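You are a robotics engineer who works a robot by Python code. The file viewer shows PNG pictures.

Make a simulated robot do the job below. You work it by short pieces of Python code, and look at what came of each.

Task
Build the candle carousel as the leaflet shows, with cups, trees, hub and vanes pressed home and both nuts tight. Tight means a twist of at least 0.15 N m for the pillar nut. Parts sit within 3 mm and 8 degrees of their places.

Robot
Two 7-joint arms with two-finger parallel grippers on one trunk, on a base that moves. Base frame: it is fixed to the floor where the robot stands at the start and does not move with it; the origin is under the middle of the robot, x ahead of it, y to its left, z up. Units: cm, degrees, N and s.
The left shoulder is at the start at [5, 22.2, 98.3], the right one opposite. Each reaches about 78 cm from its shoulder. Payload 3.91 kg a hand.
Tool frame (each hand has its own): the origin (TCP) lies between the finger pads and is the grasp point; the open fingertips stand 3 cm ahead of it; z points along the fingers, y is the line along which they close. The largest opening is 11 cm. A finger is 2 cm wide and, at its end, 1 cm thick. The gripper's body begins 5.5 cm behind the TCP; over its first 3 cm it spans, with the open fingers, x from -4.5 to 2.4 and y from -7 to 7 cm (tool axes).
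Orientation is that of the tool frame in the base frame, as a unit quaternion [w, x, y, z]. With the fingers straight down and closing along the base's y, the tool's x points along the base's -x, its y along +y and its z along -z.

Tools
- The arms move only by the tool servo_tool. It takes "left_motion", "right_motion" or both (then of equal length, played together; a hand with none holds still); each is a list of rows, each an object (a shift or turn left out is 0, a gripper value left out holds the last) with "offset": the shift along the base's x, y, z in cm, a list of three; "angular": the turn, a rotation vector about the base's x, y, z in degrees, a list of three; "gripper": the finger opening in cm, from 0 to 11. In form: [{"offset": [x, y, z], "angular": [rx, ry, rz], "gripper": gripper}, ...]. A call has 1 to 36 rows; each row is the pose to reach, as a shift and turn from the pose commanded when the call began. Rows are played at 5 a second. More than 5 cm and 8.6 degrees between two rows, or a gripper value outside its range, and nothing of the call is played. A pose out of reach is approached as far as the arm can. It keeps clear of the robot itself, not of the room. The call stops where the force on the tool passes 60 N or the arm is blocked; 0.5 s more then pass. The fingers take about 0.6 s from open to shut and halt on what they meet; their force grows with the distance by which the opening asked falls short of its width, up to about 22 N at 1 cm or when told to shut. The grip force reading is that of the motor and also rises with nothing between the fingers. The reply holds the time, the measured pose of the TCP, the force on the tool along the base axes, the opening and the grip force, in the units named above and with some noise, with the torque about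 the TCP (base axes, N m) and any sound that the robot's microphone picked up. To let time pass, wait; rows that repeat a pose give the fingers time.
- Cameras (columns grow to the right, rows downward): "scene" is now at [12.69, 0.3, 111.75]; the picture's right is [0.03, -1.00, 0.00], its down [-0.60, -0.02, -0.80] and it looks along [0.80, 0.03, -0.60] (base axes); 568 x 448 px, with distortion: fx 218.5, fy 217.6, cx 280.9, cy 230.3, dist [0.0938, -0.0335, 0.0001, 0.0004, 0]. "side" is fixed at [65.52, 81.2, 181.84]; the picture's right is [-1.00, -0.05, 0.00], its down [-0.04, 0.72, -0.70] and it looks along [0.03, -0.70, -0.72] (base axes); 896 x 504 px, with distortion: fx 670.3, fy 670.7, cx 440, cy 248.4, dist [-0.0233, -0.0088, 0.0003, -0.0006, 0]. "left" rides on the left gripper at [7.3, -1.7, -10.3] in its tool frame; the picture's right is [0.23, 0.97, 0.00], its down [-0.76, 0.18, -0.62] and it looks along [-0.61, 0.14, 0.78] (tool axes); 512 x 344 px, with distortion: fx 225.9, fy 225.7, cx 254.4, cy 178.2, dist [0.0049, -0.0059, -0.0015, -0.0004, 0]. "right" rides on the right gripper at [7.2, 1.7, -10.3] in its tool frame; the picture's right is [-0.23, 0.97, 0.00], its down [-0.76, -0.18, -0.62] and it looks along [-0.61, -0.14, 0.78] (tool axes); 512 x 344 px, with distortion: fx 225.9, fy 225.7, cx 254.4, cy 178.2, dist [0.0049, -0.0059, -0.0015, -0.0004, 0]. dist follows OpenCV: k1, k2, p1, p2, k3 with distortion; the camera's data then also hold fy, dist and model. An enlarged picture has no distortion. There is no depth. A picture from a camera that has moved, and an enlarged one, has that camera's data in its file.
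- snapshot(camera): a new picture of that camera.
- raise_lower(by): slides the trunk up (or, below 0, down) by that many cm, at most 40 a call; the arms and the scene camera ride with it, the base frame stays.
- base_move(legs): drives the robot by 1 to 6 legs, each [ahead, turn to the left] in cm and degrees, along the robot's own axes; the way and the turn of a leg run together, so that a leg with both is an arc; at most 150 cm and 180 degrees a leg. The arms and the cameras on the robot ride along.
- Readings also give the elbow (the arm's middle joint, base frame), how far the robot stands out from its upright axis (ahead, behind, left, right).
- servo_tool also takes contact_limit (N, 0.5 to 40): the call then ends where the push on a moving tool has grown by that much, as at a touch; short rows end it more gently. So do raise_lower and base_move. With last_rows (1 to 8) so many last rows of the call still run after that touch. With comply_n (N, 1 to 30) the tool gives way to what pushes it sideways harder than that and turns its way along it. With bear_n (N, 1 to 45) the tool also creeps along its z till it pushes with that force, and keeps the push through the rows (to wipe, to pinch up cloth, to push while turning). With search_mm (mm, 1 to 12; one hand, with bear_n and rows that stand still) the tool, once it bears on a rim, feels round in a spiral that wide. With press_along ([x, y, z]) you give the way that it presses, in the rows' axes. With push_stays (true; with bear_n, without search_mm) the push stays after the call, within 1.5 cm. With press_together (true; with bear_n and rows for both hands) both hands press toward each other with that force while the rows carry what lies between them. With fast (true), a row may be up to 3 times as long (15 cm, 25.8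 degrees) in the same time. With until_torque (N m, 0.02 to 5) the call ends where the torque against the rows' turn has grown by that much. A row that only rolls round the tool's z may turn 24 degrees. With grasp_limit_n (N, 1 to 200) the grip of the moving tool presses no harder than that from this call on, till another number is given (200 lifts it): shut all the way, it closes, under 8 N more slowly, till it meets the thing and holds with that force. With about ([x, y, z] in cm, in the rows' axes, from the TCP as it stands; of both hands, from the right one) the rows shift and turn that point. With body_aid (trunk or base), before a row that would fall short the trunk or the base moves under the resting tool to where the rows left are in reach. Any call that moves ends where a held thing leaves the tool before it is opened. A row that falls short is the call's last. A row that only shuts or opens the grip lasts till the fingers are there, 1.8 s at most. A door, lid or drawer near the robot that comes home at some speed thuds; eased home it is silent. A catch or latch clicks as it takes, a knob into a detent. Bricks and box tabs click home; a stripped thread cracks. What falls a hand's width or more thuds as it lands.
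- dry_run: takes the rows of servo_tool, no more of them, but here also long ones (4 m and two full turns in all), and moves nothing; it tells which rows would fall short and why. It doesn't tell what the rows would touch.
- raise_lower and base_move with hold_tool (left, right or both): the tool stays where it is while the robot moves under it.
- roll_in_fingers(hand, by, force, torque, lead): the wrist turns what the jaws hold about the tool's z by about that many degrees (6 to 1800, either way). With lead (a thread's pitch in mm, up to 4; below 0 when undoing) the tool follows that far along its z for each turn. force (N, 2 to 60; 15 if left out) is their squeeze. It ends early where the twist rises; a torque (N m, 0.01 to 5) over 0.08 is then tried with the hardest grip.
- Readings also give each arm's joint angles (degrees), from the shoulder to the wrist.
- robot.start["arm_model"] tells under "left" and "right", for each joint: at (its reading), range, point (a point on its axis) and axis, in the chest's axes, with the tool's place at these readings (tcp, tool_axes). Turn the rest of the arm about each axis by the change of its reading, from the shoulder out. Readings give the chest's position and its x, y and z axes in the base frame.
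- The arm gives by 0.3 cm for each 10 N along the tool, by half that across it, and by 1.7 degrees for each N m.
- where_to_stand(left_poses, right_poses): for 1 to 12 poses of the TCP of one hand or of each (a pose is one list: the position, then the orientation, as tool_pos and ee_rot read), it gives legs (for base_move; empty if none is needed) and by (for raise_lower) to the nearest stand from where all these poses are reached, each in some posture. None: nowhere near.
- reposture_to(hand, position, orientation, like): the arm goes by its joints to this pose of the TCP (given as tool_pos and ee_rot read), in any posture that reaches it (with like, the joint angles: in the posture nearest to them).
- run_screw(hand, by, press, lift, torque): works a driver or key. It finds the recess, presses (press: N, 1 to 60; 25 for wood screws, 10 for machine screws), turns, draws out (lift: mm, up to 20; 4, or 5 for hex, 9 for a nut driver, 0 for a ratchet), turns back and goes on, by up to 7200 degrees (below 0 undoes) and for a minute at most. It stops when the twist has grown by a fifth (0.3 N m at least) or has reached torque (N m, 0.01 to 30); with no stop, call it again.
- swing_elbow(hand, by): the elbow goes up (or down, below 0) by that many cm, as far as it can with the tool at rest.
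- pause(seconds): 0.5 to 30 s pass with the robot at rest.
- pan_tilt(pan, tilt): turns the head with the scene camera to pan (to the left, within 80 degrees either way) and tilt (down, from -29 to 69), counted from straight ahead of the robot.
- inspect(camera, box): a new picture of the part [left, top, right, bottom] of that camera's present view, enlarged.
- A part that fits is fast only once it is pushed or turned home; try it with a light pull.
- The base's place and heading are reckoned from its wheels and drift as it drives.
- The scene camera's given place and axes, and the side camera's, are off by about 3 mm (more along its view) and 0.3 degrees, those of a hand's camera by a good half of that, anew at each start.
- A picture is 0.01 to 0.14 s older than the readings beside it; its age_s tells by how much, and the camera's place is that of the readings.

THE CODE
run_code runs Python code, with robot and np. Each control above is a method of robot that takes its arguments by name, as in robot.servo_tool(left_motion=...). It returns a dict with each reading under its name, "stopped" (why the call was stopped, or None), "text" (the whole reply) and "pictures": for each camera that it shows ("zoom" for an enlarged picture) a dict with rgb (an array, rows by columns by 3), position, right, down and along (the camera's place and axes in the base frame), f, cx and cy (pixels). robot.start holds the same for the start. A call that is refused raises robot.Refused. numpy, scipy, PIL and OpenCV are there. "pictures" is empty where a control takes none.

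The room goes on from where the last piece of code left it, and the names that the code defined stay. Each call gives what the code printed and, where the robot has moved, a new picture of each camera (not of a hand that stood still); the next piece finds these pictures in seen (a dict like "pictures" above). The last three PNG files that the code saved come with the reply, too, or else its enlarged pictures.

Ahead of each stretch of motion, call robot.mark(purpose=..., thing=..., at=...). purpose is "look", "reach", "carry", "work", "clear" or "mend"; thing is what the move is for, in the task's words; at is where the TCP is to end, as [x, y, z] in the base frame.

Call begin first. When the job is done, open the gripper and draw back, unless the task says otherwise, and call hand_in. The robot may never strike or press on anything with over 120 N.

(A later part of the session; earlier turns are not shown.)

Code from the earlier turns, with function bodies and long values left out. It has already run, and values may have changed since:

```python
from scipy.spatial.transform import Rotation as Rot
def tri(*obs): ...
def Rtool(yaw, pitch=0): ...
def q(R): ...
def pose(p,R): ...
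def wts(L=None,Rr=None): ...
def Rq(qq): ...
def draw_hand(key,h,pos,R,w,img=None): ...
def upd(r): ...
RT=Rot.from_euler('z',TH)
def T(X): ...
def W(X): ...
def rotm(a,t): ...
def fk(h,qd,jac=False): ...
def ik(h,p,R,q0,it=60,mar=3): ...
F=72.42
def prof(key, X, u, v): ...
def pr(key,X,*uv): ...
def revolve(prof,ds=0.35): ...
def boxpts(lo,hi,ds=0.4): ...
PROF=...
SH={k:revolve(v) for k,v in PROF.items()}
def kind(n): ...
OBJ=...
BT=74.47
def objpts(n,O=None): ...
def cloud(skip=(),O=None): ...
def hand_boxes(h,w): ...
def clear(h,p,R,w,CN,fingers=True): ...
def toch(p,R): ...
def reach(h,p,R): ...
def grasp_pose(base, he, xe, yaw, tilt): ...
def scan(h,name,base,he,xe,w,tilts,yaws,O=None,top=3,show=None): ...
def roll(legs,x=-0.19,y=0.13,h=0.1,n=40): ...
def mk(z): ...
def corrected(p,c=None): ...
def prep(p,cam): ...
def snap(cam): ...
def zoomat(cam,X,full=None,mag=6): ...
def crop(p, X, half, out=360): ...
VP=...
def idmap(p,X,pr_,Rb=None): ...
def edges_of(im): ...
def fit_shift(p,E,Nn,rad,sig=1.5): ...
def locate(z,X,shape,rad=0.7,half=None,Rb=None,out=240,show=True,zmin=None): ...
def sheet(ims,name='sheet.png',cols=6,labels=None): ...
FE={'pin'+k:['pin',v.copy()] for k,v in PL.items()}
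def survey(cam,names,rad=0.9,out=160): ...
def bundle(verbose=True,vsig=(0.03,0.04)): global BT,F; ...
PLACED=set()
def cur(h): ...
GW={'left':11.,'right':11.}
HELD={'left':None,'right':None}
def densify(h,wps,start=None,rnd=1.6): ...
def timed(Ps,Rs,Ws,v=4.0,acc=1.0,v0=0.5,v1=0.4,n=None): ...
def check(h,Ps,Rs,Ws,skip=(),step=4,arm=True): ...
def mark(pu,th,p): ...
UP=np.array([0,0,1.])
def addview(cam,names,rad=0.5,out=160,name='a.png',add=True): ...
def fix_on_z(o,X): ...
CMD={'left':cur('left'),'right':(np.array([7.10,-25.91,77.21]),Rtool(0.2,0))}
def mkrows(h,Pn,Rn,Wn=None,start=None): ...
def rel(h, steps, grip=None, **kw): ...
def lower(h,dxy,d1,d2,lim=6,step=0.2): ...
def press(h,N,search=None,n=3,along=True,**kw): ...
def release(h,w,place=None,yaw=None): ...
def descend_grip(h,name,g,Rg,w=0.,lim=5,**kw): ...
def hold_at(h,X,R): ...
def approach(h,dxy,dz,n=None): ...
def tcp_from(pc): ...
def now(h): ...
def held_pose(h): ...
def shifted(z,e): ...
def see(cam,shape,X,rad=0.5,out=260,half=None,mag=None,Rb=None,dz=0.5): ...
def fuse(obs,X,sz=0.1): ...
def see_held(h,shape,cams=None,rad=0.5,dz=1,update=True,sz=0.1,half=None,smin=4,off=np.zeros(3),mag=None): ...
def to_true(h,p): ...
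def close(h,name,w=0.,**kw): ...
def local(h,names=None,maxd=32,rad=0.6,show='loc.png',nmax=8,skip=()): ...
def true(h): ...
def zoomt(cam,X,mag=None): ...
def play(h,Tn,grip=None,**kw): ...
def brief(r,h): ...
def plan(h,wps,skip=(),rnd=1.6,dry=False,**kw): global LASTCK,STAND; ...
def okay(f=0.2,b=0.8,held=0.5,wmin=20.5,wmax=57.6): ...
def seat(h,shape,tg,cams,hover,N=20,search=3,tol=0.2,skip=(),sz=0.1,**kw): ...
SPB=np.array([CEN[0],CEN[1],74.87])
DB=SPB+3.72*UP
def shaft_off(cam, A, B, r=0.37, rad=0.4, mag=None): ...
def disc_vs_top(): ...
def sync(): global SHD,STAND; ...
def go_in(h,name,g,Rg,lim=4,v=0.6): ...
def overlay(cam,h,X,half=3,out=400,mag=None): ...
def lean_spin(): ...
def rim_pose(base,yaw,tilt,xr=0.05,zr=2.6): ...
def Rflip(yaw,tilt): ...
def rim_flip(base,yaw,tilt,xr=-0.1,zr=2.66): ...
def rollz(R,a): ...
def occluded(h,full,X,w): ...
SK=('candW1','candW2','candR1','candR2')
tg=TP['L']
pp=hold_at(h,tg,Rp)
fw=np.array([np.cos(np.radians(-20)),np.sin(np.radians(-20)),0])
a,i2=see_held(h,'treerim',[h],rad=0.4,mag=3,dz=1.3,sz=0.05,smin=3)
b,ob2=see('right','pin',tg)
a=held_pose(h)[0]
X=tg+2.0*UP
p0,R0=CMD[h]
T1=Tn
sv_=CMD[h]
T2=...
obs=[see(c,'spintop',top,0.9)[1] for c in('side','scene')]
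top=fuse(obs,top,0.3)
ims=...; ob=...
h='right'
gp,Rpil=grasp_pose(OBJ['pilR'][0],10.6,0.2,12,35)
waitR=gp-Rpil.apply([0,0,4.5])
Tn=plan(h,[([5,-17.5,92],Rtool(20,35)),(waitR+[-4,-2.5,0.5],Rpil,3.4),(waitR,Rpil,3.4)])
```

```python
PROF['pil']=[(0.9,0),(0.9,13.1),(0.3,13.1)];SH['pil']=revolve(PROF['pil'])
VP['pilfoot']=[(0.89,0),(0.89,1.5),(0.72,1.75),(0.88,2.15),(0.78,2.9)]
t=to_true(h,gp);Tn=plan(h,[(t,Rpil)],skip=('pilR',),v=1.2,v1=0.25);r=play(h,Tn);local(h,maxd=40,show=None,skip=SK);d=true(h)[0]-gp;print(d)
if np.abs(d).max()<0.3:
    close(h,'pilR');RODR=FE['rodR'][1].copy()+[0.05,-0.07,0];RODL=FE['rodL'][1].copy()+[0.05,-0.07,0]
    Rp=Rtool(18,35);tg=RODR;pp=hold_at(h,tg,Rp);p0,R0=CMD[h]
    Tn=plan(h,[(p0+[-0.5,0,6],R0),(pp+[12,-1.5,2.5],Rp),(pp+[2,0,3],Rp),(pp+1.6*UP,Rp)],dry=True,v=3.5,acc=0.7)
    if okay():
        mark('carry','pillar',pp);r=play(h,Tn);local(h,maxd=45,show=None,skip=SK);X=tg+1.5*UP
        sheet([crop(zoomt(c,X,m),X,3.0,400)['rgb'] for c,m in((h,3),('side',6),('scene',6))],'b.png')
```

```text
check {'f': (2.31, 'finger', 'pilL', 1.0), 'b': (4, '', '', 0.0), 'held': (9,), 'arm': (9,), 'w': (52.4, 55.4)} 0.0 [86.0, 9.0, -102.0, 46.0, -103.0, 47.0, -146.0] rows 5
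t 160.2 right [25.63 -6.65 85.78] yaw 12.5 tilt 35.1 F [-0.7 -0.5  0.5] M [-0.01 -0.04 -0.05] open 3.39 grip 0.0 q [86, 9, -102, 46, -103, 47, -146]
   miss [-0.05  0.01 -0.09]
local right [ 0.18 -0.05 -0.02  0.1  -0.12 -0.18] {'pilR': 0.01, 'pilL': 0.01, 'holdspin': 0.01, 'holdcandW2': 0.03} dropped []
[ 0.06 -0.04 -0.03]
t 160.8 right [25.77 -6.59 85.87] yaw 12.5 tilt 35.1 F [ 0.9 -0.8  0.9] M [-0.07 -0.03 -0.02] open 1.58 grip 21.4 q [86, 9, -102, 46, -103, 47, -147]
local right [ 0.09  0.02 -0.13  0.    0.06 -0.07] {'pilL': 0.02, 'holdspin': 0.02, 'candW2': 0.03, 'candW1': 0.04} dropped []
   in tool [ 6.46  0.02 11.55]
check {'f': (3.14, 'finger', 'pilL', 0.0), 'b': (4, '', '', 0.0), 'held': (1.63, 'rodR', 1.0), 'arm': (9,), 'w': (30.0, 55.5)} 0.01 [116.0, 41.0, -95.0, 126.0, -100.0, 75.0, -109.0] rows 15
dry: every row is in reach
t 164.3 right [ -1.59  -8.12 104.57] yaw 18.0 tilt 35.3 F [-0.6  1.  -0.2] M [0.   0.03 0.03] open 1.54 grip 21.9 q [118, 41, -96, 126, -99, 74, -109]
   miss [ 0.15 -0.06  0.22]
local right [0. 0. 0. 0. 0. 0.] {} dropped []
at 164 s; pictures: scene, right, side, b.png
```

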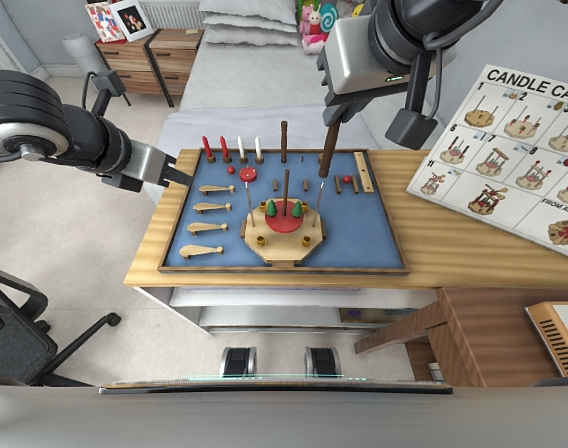

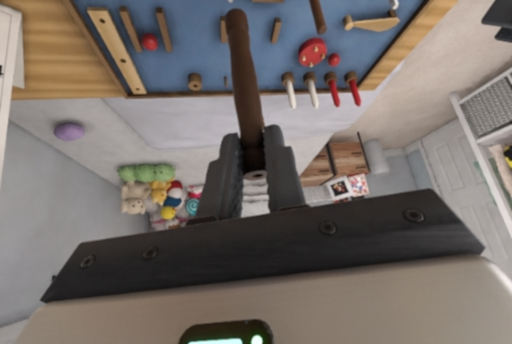

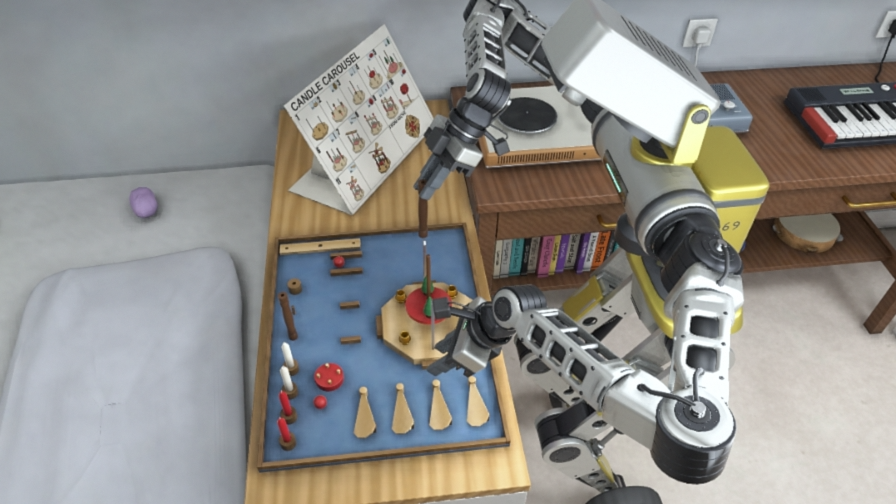

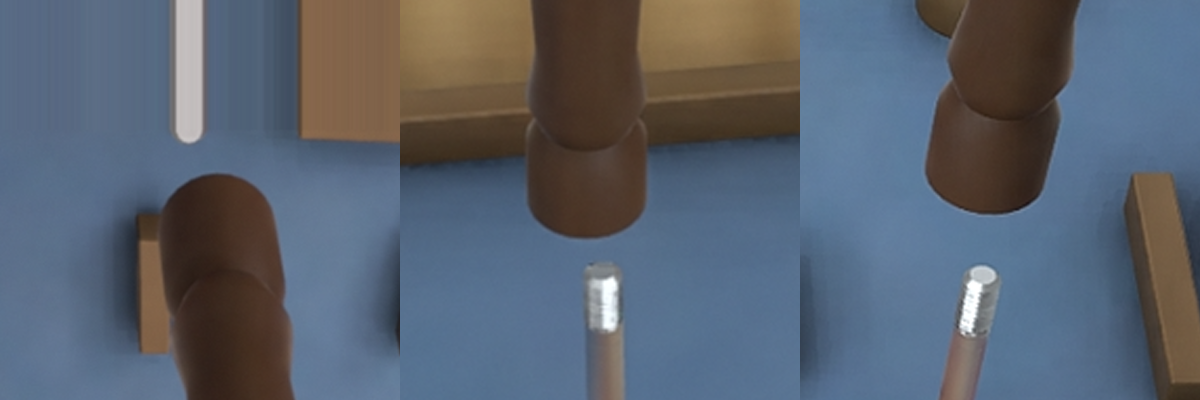

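```python
VP['rodtop']=[(0.275,-2.2),(0.275,-0.1),(0.19,0)]
def pair(h,shape,tshape,tg,cams=('side','scene'),rad=0.5,trad=0.2,dz=1,**kw):
    a,ims=see_held(h,shape,list(cams),rad=rad,dz=dz,sz=0.5,**kw);ob=[see(c,tshape,tg,trad,dz=0)[1] for c in cams];b=fuse([o for o in ob if o['sc']>3.5],tg,0.15)
    print('target',b,'diff',a-b);return a,b,ims+[o['im'] for o in ob]
a,b,ims=pair(h,'pilfoot','rodtop',tg);RODR=tg=b
p,R=true(h);print('lean',np.degrees(((p+R.apply([-0.6,0,1.8])-a)[:2])/12))
approach(h,(b-a)[:2],a[2]-b[2]-0.35,n=4)
a,b,i2=pair(h,'pilfoot','rodtop',tg);sheet(ims+i2,'a.png',4)
```

```text
seen side pilfoot [-0.27 -7.35 91.41] sc 3.7
  seen scene pilfoot [-0.24 -7.4  91.41] sc 4.7
held [-0.33 -7.38 91.48] in tool [ 6.32  0.08 11.57] was [ 6.46  0.   11.55]
  seen side rodtop [-0.46 -7.65 89.58] sc 6.2
  seen scene rodtop [-0.49 -7.63 89.58] sc 6.8
target [-0.46 -7.64 89.58] diff [0.14 0.26 1.9 ]
lean [ 0.1  -0.47]
t 165.3 right [ -1.78  -8.3  102.83] yaw 18.2 tilt 35.2 F [-0.   0.4 -0.7] M [-0.03  0.   -0.02] open 1.54 grip 21.8 q [116, 42, -98, 128, -102, 73, -108]
   miss [0.1  0.02 0.03]
  seen side pilfoot [-0.39 -7.57 89.87] sc 4.1
  seen scene pilfoot [-0.53 -7.63 89.87] sc 4.7
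held [-0.4  -7.67 89.77] in tool [ 6.25  0.01 11.74] was [ 6.32  0.08 11.57]
  seen side rodtop [-0.44 -7.37 89.58] sc 5.1
  seen scene rodtop [-0.72 -7.56 89.58] sc 4.8
target [-0.47 -7.6  89.36] diff [ 0.07 -0.06  0.41]
at 165 s; pictures: scene, right, side, a.png
```

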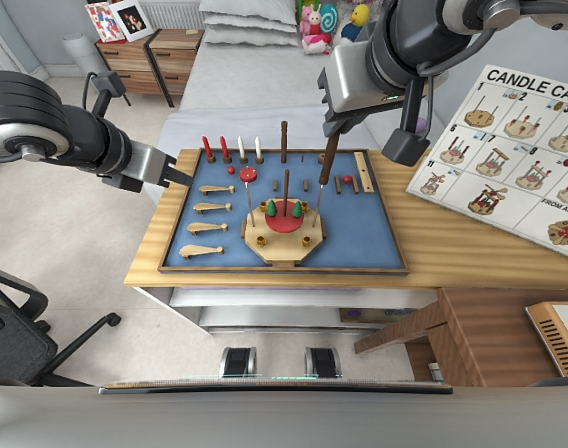

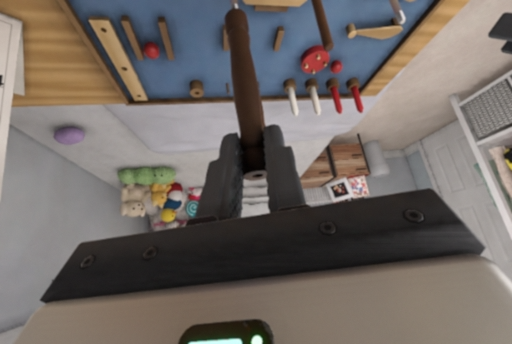

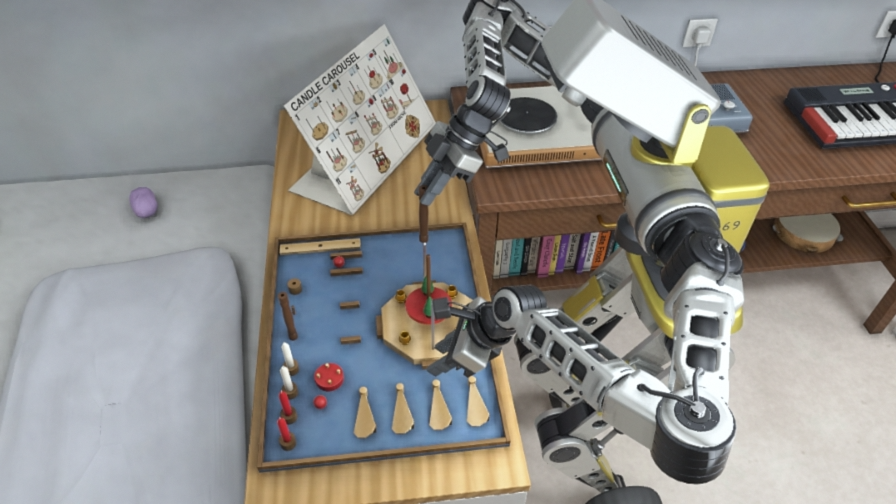

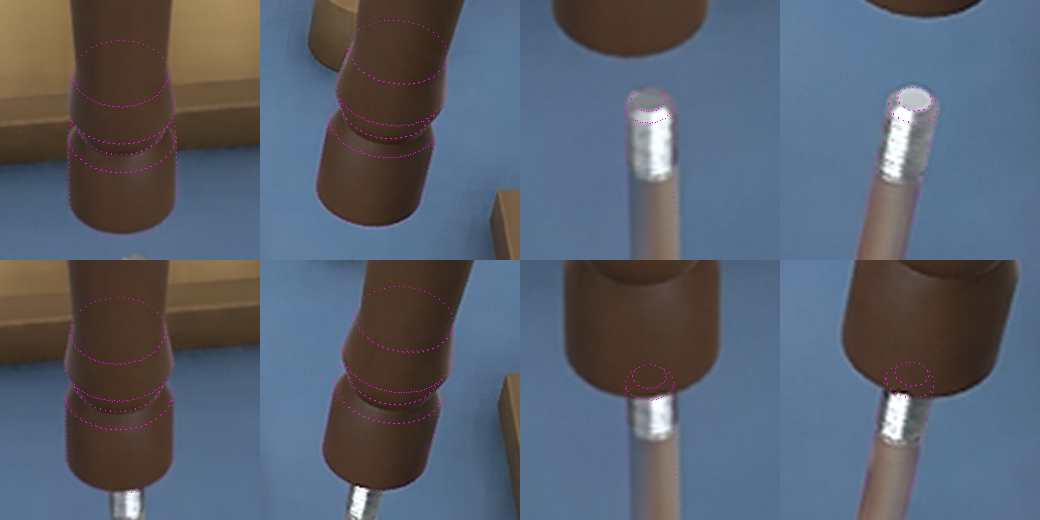

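```python
def slide(h,drift,dist,lim=4,first=1.0):
    st=[np.r_[np.array(drift[0])*min(1,(i+1)/1),-first*(i+1)/4] for i in range(4)];n=int(np.ceil((dist-first-0.8)/1.0))
    st+=[np.r_[np.array(drift[0])+np.array(drift[1])*min(1,1.3*(i+1)/n),-first-(dist-first-0.8)*(i+1)/n] for i in range(n)]
    st+=[st[-1]-UP*0.25*(i+1) for i in range(5)]
    return rel(h,st,contact_limit=lim)
mark('carry','pillar',hold_at(h,np.r_[RODR[:2],BT],Rp))
r=slide(h,([-0.04,0.02],[-0.03,0.1]),a[2]-BT);local(h,maxd=45,show=None,skip=SK);X=held_pose(h)[0];print(X-np.r_[RODR[:2],BT])
sheet([crop(zoomt(c,X+dz*UP,m),X+dz*UP,3.0,400)['rgb'] for c,m,dz in((h,3,1),('side',6,13),('scene',6,1))],'b.png')
```

```text
t 171.8 right [-1.85 -8.01 89.91] yaw 18.2 tilt 35.1 F [ 0.2  0.2 -0.8] M [0.01 0.01 0.02] open 1.52 grip 22.5 q [101, 40, -109, 130, -128, 68, -97]
   >> stopped in row 18 (right hand): the force on the tool changed by as much as was asked; the commanded pose now lies on the row's line, as far along as the tool got
   miss [0.09 0.19 2.57]
local right [-0.02  0.11 -0.1  -0.23 -0.02 -0.11] {'rodL': 0.05, 'cupFR': 0.11, 'nutR': 0.05, 'vane2': 0.03, 'vane1': 0.03, 'hub': 0.04} dropped ['rodR']
[0.01 0.14 2.03]
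at 172 s; pictures: scene, right, side, b.png
```

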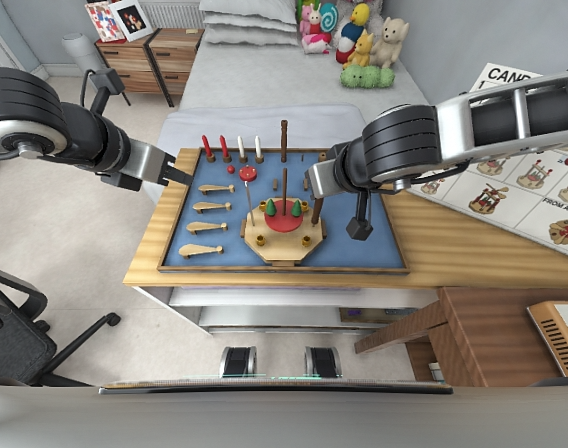

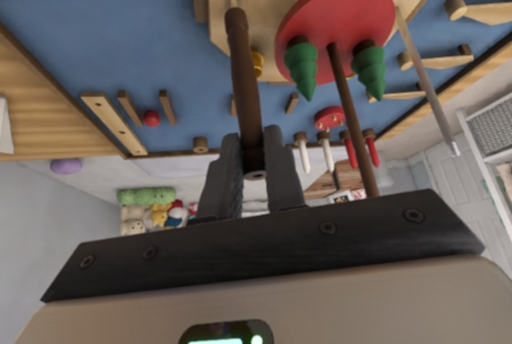

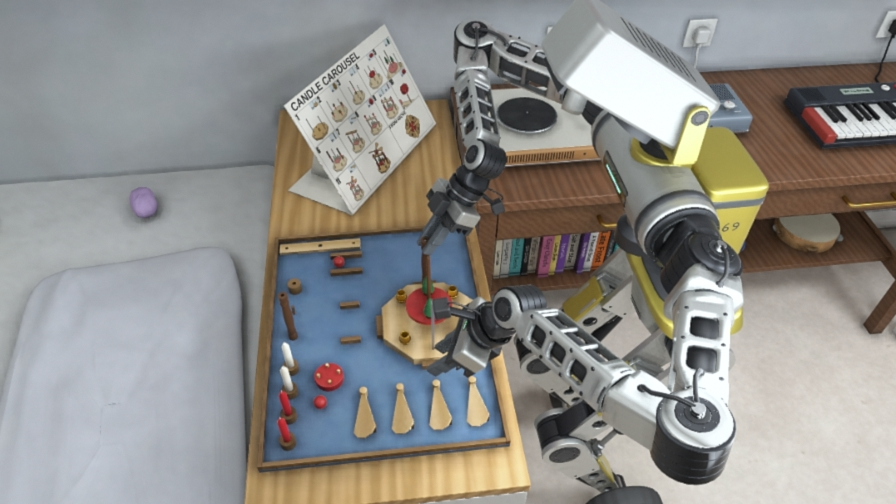

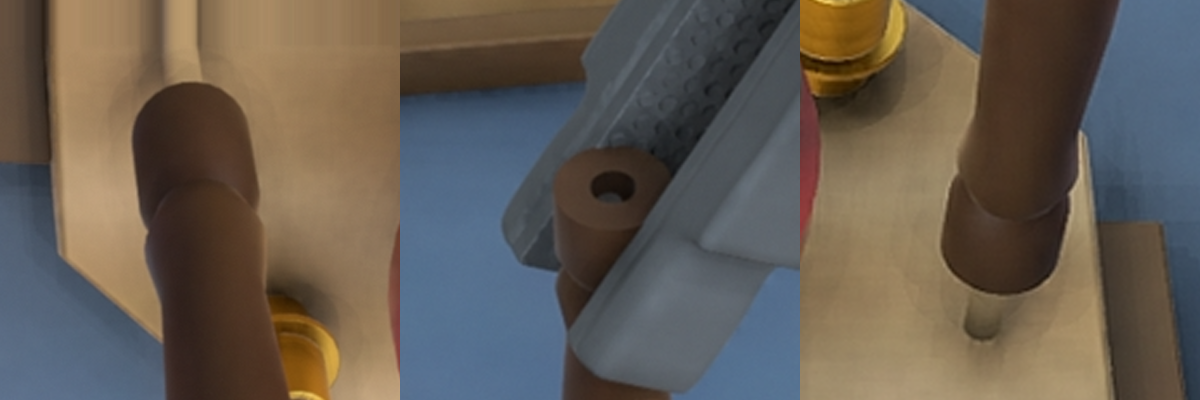

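```python
r=lower(h,[0,-0.17],1.5,1.1,lim=4.5,step=0.22);local(h,maxd=45,show=None,skip=SK+('rodR',));X=held_pose(h)[0];print(X-np.r_[RODR[:2],BT])
sheet([crop(zoomt(c,X+dz*UP,m),X+dz*UP,3.0,400)['rgb'] for c,m,dz in(('side',6,13),('scene',6,1))],'b.png')
```

```text
t 173.8 right [-1.81 -8.2  87.84] yaw 18.2 tilt 35.1 F [-0.8  2.5  0. ] M [ 0.06 -0.    0.04] open 1.52 grip 22.2 q [98, 40, -111, 130, -132, 66, -95]
   >> stopped in row 8 (right hand): the force on the tool changed by as much as was asked; the commanded pose now lies on the row's line, as far along as the tool got
   miss [ 0.04 -0.02  0.53]
local right [ 0.06  0.19 -0.02 -0.15  0.01 -0.02] {'cupFR': 0.12, 'rodL': 0.05, 'nutR': 0.05, 'vane3': 0.01, 'vane2': 0.02, 'hub': 0.01} dropped []
[ 0.07  0.1  -0.08]
at 174 s; pictures: scene, right, side, b.png
```

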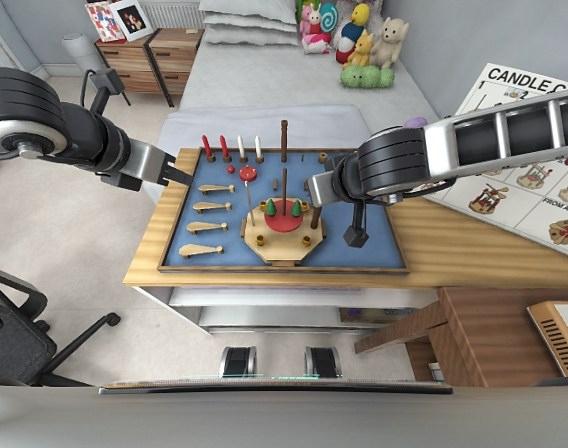

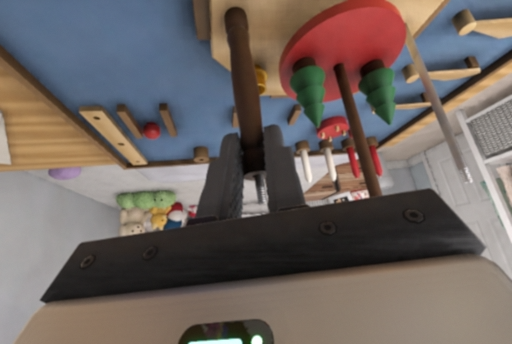

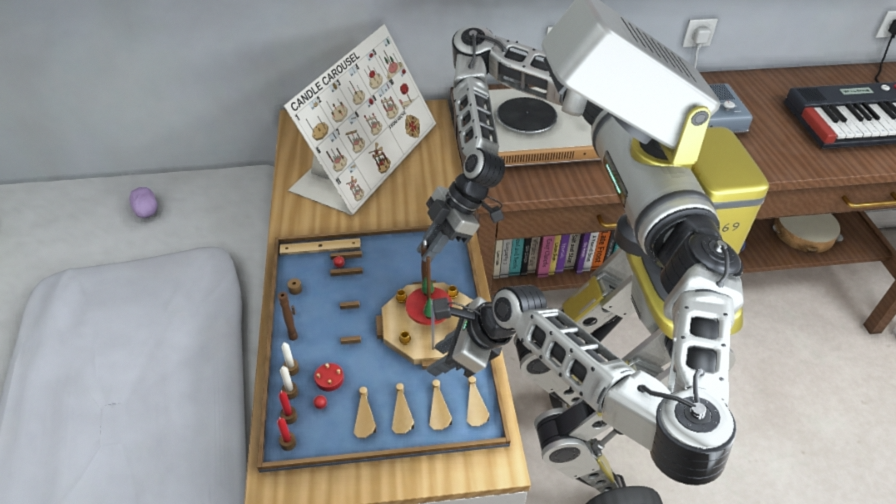

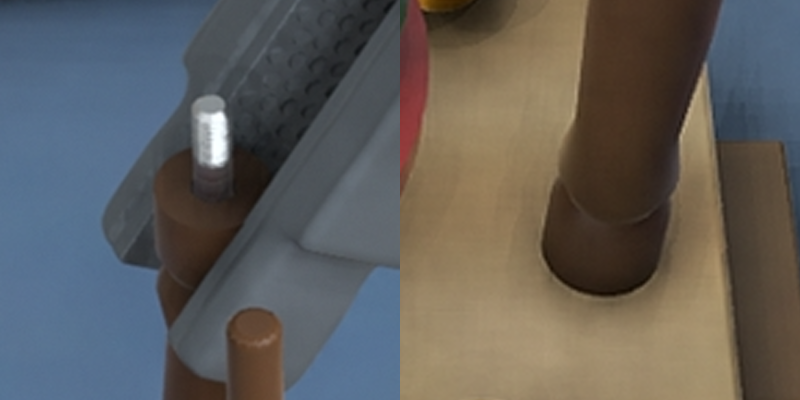

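```python
mark('clear','pillar',CMD[h][0]+[-2,-1,3]);release(h,3.4,np.r_[RODR[:2],BT]);FE.pop('rodR')
VP['h35']=[(0.36,0),(0.35,0)];VP['h45']=[(0.46,0),(0.45,0)]
BH={}
for k,du,sh in(('N',-7.45,'h35'),('C',0,'h45'),('F',7.45,'h35')):
    X=np.array([21.72+du,-24.72,F+0.78]);ob=[see(c,sh,X,0.5,dz=0,half=1.0)[1] for c in('side',)];BH[k]=fuse(ob,X,0.02);print(k,BH[k])
OBJ['beam'][0]=np.r_[BH['C'][:2],F];bdir=BH['F']-BH['N'];byaw=np.degrees(np.arctan2(bdir[1],bdir[0]));OBJ['beam'][1]=byaw;print(byaw)
Rb_=Rflip(byaw,20);gb=OBJ['beam'][0]+0.32*UP-Rb_.apply([-0.4,0,3]);p0,R0=CMD[h]
Tn=plan(h,[(p0-R0.apply([0,0,4.5]),R0),([0,-17,95],rollz(Rtool(12,30),35)),([10,-23,91],rollz(Rtool(5,24),115),3.3),(gb+[-1,0,9],Rb_,3.3)],dry=True)
if okay(): mark('reach','beam',gb);r=play(h,Tn)
h='left';Rpil=Rflip(-15,36);gp=OBJ['pilL'][0]+10.6*UP-Rpil.apply([-0.2,0,3]);waitL=gp-Rpil.apply([0,0,4.5])
Tn=plan(h,[([10,14,94],Rflip(-20,36)),(waitL+[-3,2,1],Rpil,3.4),(waitL,Rpil,3.4)],dry=True)
if okay(): mark('reach','pillar',gp);r=play(h,Tn);local(h,maxd=40,skip=SK);print(true(h)[0]-waitL)
```

```text
t 174.3 right [-1.83 -8.3  87.86] yaw 18.2 tilt 35.1 F [-0.3  0.7 -0.5] M [ 0.01  0.01 -0.01] open 3.45 grip 0.1 q [98, 40, -111, 130, -132, 66, -96]
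  seen side h35 [ 14.19 -24.77  73.45] sc 10.8
N [ 14.19 -24.76  73.45]
  seen side h45 [ 21.74 -24.77  73.45] sc 9.7
C [ 21.74 -24.76  73.45]
  seen side h35 [ 29.26 -24.8   73.45] sc 11.1
F [ 29.26 -24.79  73.45]
-0.11238150363554736
check {'f': (0.68, 'tip', 'pilR', 0.02), 'b': (4, '', '', 0.0), 'held': (9,), 'arm': (9,), 'w': (25.7, 52.4)} 0.02 [84.0, 34.0, -93.0, 62.0, -102.0, 65.0, 31.0] rows 29
dry: right hand would fall short: row 26, 27, 28, 29 (row 26: joint 7 at its end (1 is at the shoulder); short by 0.6 cm and 162.0 degrees; another posture of the arm reaches the last pose; with body_aid the robot looks for a place from which the rows are in reach)
NOT RUN
check {'f': (2.36, 'tip', 'pilL', 1.0), 'b': (4, '', '', 0.0), 'held': (9,), 'arm': (9,), 'w': (27.6, 54.3)} 0.01 [91.0, 4.0, -104.0, 52.0, -104.0, 51.0, 42.0] rows 12
dry: every row is in reach
t 177.2 left [22.88  0.74 89.52] yaw 164.3 tilt -35.5 F [ 0.2 -0.   0.6] M [0.02 0.01 0.  ] open 3.44 grip 0.1 q [91, 4, -102, 52, -104, 52, 41]
   miss [-0.13 -0.21  0.07]
local left [ 0.21  0.2  -0.2   0.11 -0.02  0.14] {'pilL': 0.01, 'holdcandW2': 0.03, 'holdcandW1': 0.01, 'holdspin': 0.03, 'holdcandR2': 0.03, 'nutR': 0.01, 'holdcandR1': 0.02} dropped []
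[-0.13 -0.13 -0.04]
at 177 s; pictures: scene, right, left, side, loc.png
```

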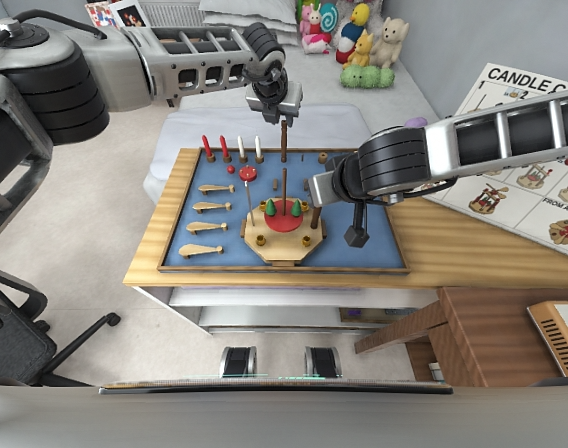

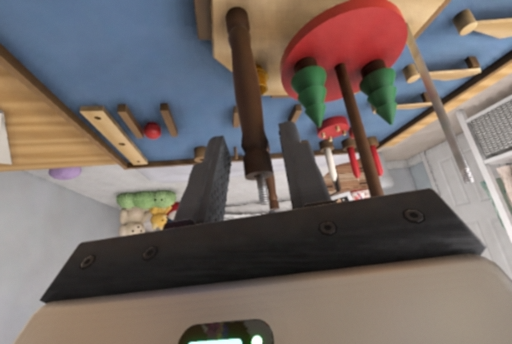

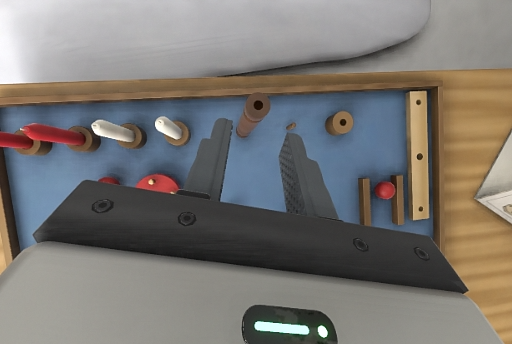

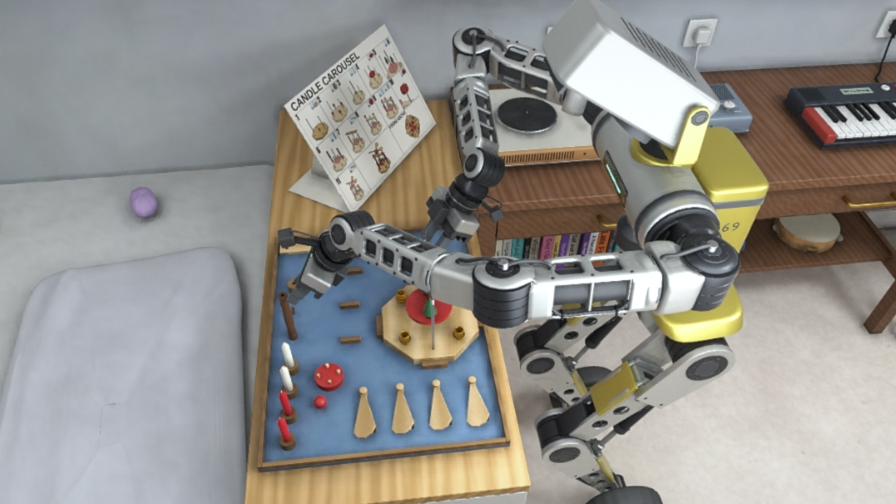

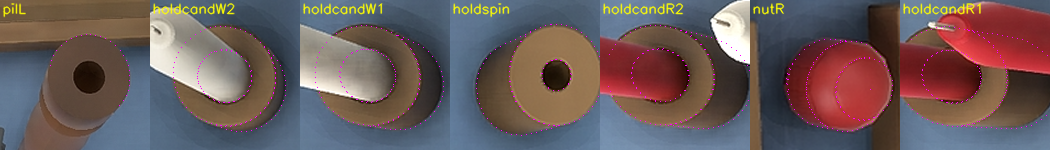

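```python
def mkrows(h,Pn,Rn,Wn=None,start=None):
    p0,R0=start or CMD[h];rows=[];prev=np.zeros(3)
    for i in range(len(Pn)):
        rv=np.degrees(RT.apply((Rn[i]*R0.inv()).as_rotvec()));n=np.linalg.norm(rv)
        if n>1e-6: rv=min((rv,rv*(n-360)/n),key=lambda a:np.linalg.norm(a-prev))
        prev=rv;r={'offset':RT.apply(Pn[i]-p0).round(3).tolist(),'angular':rv.round(3).tolist()}
        if Wn is not None: r['gripper']=round(float(Wn[i]),2)
        rows.append(r)
    return rows
h='right';p0,R0=CMD[h]
Tn=plan(h,[(p0-R0.apply([0,0,4.5]),R0),([0,-17,95],rollz(Rtool(12,30),35)),([10,-23,91],rollz(Rtool(5,24),115),3.3),(gb+[-1,0,9],Rb_,3.3)],dry=True)
if okay(): mark('reach','beam',gb);r=play(h,Tn)
h='left';local(h,maxd=40,show=None,skip=SK);mark('reach','pillar',gp)
t=to_true(h,gp);Tn=plan(h,[(t,Rpil)],skip=('pilL',),v=1.2,v1=0.25);r=play(h,Tn);local(h,maxd=40,show=None,skip=SK);d=true(h)[0]-gp;print(d)
if np.abs(d).max()<0.3:
    close(h,'pilL');Rp=Rflip(-18,36);tg=RODL;pp=hold_at(h,tg,Rp);p0,R0=CMD[h]
    Tn=plan(h,[(p0+[0,0,7],R0),(pp+[12,1.0,2.5],Rp),(pp+[2,0.3,3],Rp),(pp+1.6*UP,Rp)],dry=True,v=3.5,acc=0.7)
    if okay():
        mark('carry','pillar',pp);r=play(h,Tn);local(h,maxd=45,show=None,skip=SK+('rodL',))
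        a,b,ims=pair(h,'pilfoot','rodtop',tg);sheet(ims,'a.png')
```

```text
check {'f': (0.68, 'tip', 'pilR', 0.02), 'b': (4, '', '', 0.0), 'held': (9,), 'arm': (9,), 'w': (25.8, 52.4)} 0.02 [84.0, 34.0, -93.0, 61.0, -102.0, 65.0, 31.0] rows 29
dry: every row is in reach
t 183.5 right [ 20.07 -24.84  85.11] yaw 179.9 tilt -19.9 F [ 1.2 -0.5  0.3] M [-0.01 -0.02 -0.02] open 3.45 grip 0.1 q [84, 34, -92, 62, -102, 66, 31]
   miss [-0.02 -0.08  0.17]
local left [ 0.23  0.21 -0.18  0.12 -0.02  0.13] {'pilL': 0.0, 'holdcandW2': 0.03, 'holdcandW1': 0.03, 'holdspin': 0.04, 'holdcandR2': 0.02, 'nutR': 0.01, 'holdcandR1': 0.02} dropped []
check {'f': (4, '', '', 0.0), 'b': (4, '', '', 0.0), 'held': (9,), 'arm': (9,), 'w': (54.3, 57.3)} 0.02 [85.0, -4.0, -101.0, 33.0, -101.0, 47.0, 30.0] rows 5
t 184.8 left [25.48  0.32 85.93] yaw 164.3 tilt -35.5 F [-0.2 -0.6  1.2] M [-0.03 -0.    0.  ] open 3.44 grip 0.1 q [85, -4, -100, 33, -100, 48, 28]
   miss [-0.2  -0.11  0.08]
local left [ 0.18  0.22 -0.2   0.16  0.08  0.22] {'pilL': 0.01, 'holdcandW2': 0.03, 'holdspin': 0.05, 'holdcandW1': 0.01, 'holdcandR2': 0.02, 'nutR': 0.02} dropped []
[-0.02  0.05  0.04]
t 185.4 left [25.63  0.23 86.13] yaw 164.3 tilt -35.5 F [ 0.1 -0.8  0.9] M [ 0.   -0.05  0.  ] open 1.56 grip 22.2 q [85, -4, -100, 32, -100, 48, 28]
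local left [ 0.19  0.18 -0.21  0.24  0.01  0.23] {'candW2': 0.04, 'holdcandW2': 0.01, 'candW1': 0.01, 'holdspin': 0.01, 'holdcandW1': 0.06, 'candR2': 0.1, 'holdcandR2': 0.06} dropped []
   in tool [-6.41  0.02 11.61]
check {'f': (4, '', '', 0.0), 'b': (4, '', '', 0.0), 'held': (1.64, 'rodL', 1.0), 'arm': (9,), 'w': (30.3, 57.3)} 0.01 [118.0, 39.0, -95.0, 126.0, -99.0, 75.0, 73.0] rows 16
dry: every row is in reach
t 189.0 left [ -2.12   7.82 104.36] yaw 161.4 tilt -35.8 F [-0.8  0.2 -0.5] M [ 0.03  0.   -0.02] open 1.55 grip 21.2 q [118, 39, -96, 126, -99, 74, 72]
   miss [-0.08 -0.12  0.  ]
local left [ 0.07  0.14 -0.03  0.13 -0.01  0.35] {'cupNL': 0.04, 'vane3': 0.01, 'cupFR': 0.05, 'vane2': 0.01} dropped []
  seen side pilfoot [-0.75  7.42 91.21] sc 3.3
  seen scene pilfoot [-0.95  7.3  91.21] sc 4.1
held [-0.85  7.32 91.13] in tool [-6.51  0.02 11.63] was [-6.41  0.   11.61]
  seen side rodtop [-0.42  7.45 89.6 ] sc 7.6
  seen scene rodtop [-0.48  7.43 89.6 ] sc 8.7
target [-0.43  7.43 89.57] diff [-0.42 -0.11  1.56]
at 189 s; pictures: scene, right, left, side, a.png
```

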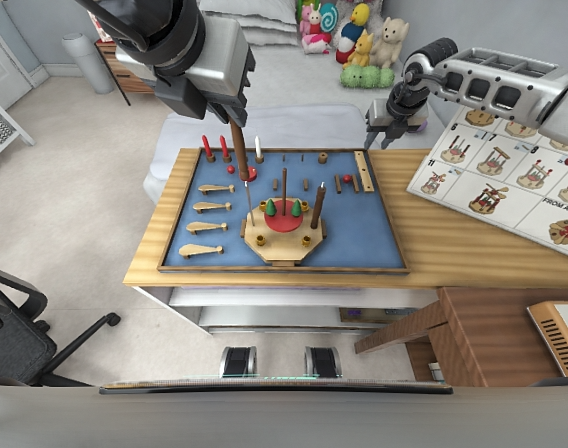

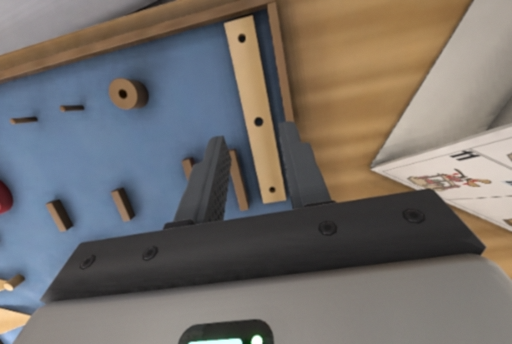

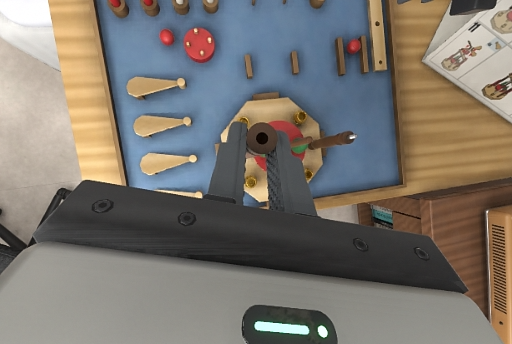

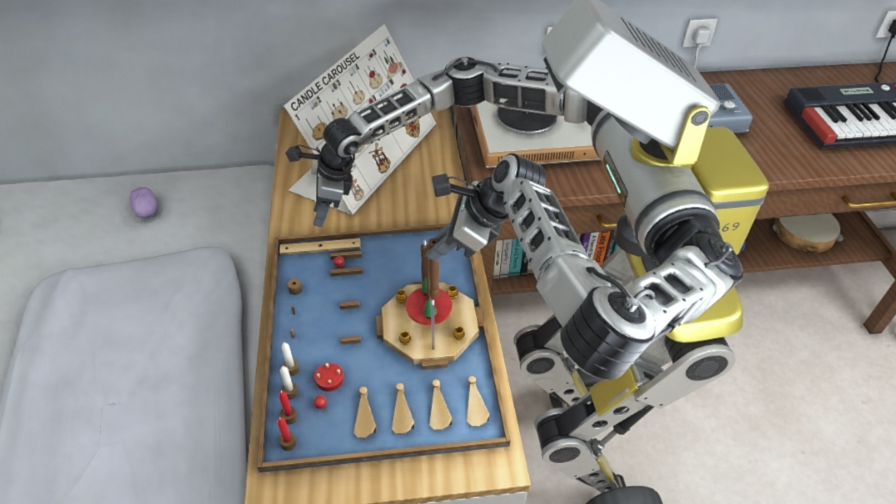

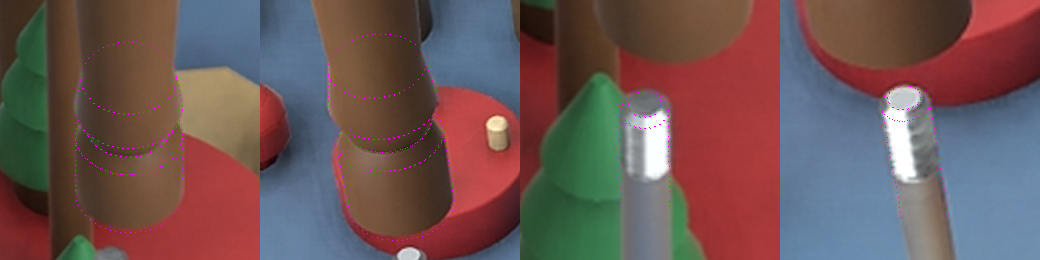

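```python
RODL=tg=b.copy();a,ims=see_held(h,'pilfoot',['side','scene'],sz=0.3,smin=3)
p,R=true(h);ht=see(h,'piltop',held_pose(h)[0]+13.1*UP,0.4,dz=0,mag=3)[0];print('top-foot',ht-a)
approach(h,(tg-a)[:2],a[2]-tg[2]-0.3,n=4);local(h,maxd=45,show=None,skip=SK+('rodL',))
a,i2=see_held(h,'pilfoot',['side','scene'],sz=0.3,smin=3);d=a-tg;print(d);ht=see(h,'piltop',held_pose(h)[0]+13.1*UP,0.4,dz=0,mag=3)[0];print('top-foot',ht-a)
if np.linalg.norm(d[:2])<0.16:
    mark('carry','pillar',hold_at(h,np.r_[RODL[:2],BT],Rp))
    r=slide(h,(-0.8*d[:2],-0.7*(ht-a)[:2]),a[2]-BT,lim=4.5);local(h,maxd=45,show=None,skip=SK+('rodL',));X=held_pose(h)[0];print(X-np.r_[RODL[:2],BT])
    sheet([crop(zoomt(c,X+dz*UP,m),X+dz*UP,3.0,400)['rgb'] for c,m,dz in((h,3,13),('side',6,1),('scene',6,1))],'b.png')
sheet(ims+i2,'a.png')
```

```text
seen side pilfoot [-0.75  7.35 91.13] sc 3.3
  seen scene pilfoot [-0.85  7.32 91.13] sc 4.2
held [-0.77  7.33 91.07] in tool [-6.48 -0.01 11.73] was [-6.51  0.02 11.63]
  seen left piltop [ -0.74   7.37 104.17] sc 9.3
top-foot [ 0.03  0.04 13.1 ]
t 190.1 left [ -1.78   7.86 103.27] yaw 161.5 tilt -35.8 F [-0.6 -1.   0. ] M [0.01 0.02 0.01] open 1.55 grip 22.2 q [117, 39, -97, 126, -101, 73, 72]
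   miss [-0.07 -0.18  0.11]
local left [-0.02  0.08 -0.04  0.11  0.05  0.28] {'cupNL': 0.05, 'vane3': 0.01, 'cupFR': 0.04, 'vane2': 0.0} dropped []
  seen side pilfoot [-0.39  7.42 89.93] sc 3.3
  seen scene pilfoot [-0.36  7.48 89.93] sc 4.2
held [-0.39  7.46 89.96] in tool [-6.47 -0.03 11.69] was [-6.48 -0.01 11.73]
[0.04 0.03 0.39]
  seen left piltop [ -0.37   7.47 103.06] sc 9.2
top-foot [ 0.01  0.01 13.1 ]
t 197.9 left [-1.88  7.88 87.92] yaw 161.4 tilt -35.8 F [ 0.2 -0.   0.6] M [ 0.   -0.03  0.02] open 1.52 grip 22.3 q [98, 36, -111, 129, -132, 66, 86]
   >> stopped in row 23 (left hand): the force on the tool changed by as much as was asked; the commanded pose now lies on the row's line, as far along as the tool got
   miss [-0.13 -0.13  0.43]
local left [ 0.12  0.17 -0.09 -0.02  0.08  0.23] {'cupFL': 0.03, 'vane3': 0.01, 'vane2': 0.01, 'cupNR': 0.03, 'cupFR': 0.03, 'vane1': 0.01} dropped []
[ 0.   -0.04 -0.13]
at 198 s; pictures: scene, left, side, b.png, a.png
```

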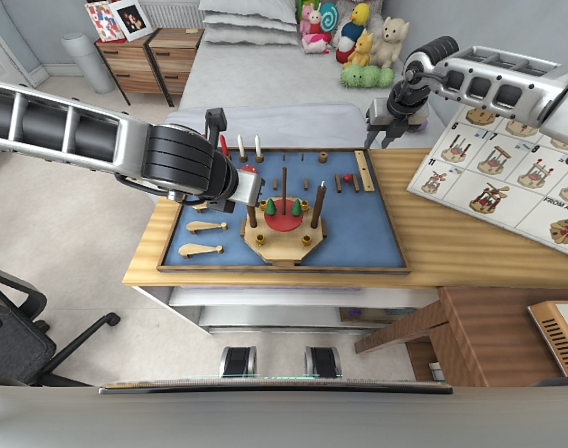

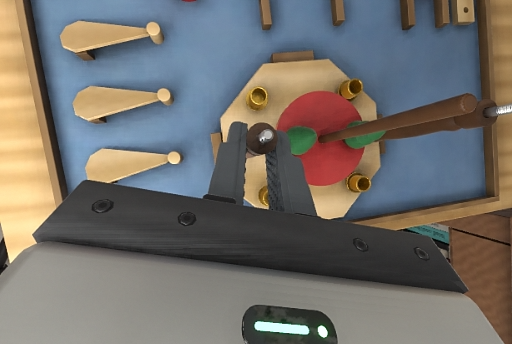

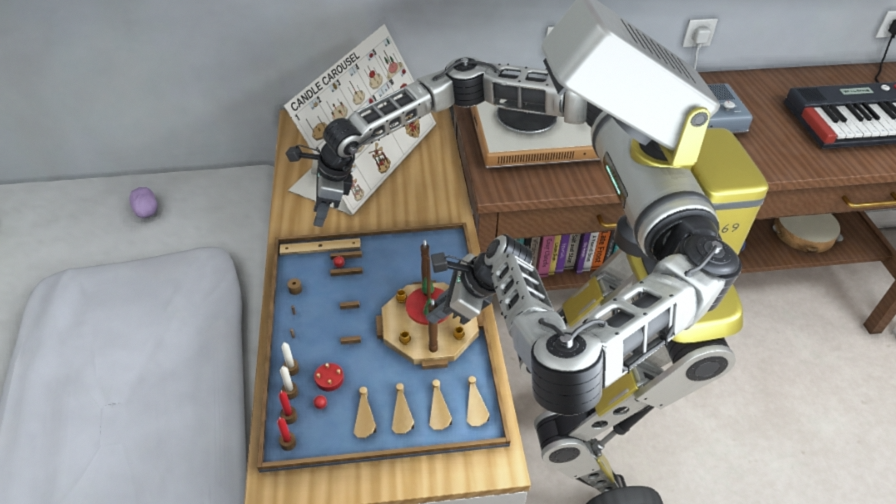

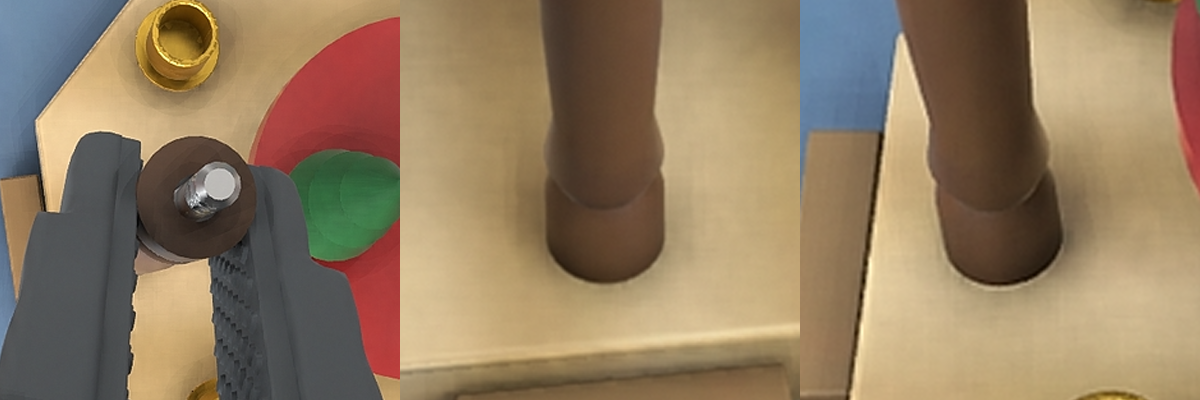

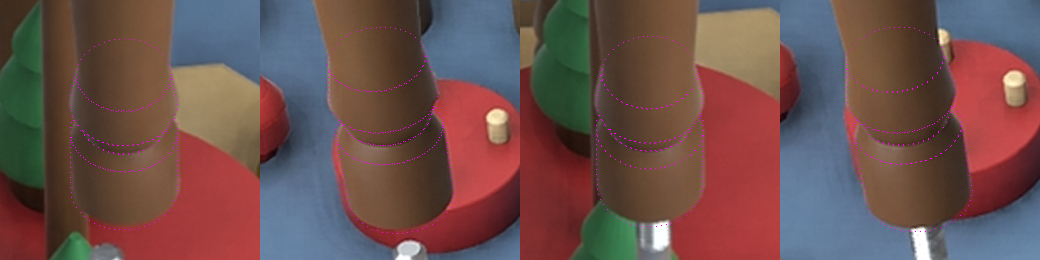

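```python
mark('clear','pillar',[-5,22,92]);release(h,3.4,np.r_[RODL[:2],BT]);FE.pop('rodL');p0,R0=CMD[h]
Tn=plan(h,[(p0-R0.apply([0,0,4.2]),R0),([-5,15,92],Rflip(-20,30)),([-4,23,92],Rflip(-20,24))])
if okay(): r=play(h,Tn)
h='right'
for k,sh in(('N','h35'),('C','h45'),('F','h35')): FE['bh'+k]=[sh,BH[k].copy()]
local(h,maxd=40,skip=SK,show=None);mark('reach','beam',gb)
t=to_true(h,gb+1.8*UP);Tn=plan(h,[(t+[-0.2,0,2],Rb_,3.25),(t,Rb_,3.25)],v=2.5);r=play(h,Tn);local(h,maxd=40,skip=SK);p,R=true(h);print(p-gb,(R*Rb_.inv()).as_rotvec(degrees=True))
X=OBJ['beam'][0]+0.8*UP;sheet([overlay(h,h,X,4,500,mag=2),overlay('side',h,X,4,500)],'a.png')
```

```text
t 198.5 left [-1.88  7.88 87.91] yaw 161.4 tilt -35.5 F [ 0.   0.  -0.3] M [ 0.04  0.04 -0.02] open 3.44 grip 0.1 q [98, 36, -111, 129, -132, 66, 86]
check {'f': (0.75, 'tip', 'pilL', 0.0), 'b': (4, '', '', 0.0), 'held': (9,), 'arm': (9,), 'w': (25.1, 28.9)} 0.0 [112.0, 69.0, -113.0, 132.0, -103.0, 65.0, 46.0] rows 8
t 200.5 left [-3.99 22.83 92.2 ] yaw 159.7 tilt -24.2 F [ 0.2  0.6 -1.2] M [ 0.    0.   -0.02] open 3.44 grip 0.1 q [110, 69, -111, 132, -103, 66, 46]
   miss [ 0.01 -0.17  0.2 ]
local right [ 0.11 -0.1  -0.01  0.01 -0.04  0.02] {'bhC': 0.01, 'bhN': 0.03, 'bhF': 0.03, 'holdspin': 0.03} dropped []
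check {'f': (0.76, 'tip', 'rim', 1.0), 'b': (4, '', '', 0.0), 'held': (9,), 'arm': (9,), 'w': (52.3, 54.5)} 0.0 [77.0, 28.0, -93.0, 51.0, -103.0, 58.0, 28.0] rows 5
t 201.9 right [ 21.02 -24.86  77.91] yaw 180.0 tilt -19.8 F [ 0.3  0.1 -0.7] M [ 0.02 -0.01 -0.01] open 3.34 grip 0.1 q [77, 29, -93, 51, -102, 58, 27]
   miss [-0.04 -0.17  0.15]
local right [ 0.   -0.02 -0.07 -0.05  0.02 -0.12] {'bhC': 0.02, 'bhF': 0.02, 'holdspin': 0.02} dropped []
[-0.08 -0.03  1.81] [ 0.19  0.3  -0.03]
at 202 s; pictures: scene, right, left, side, loc.png, a.png
```

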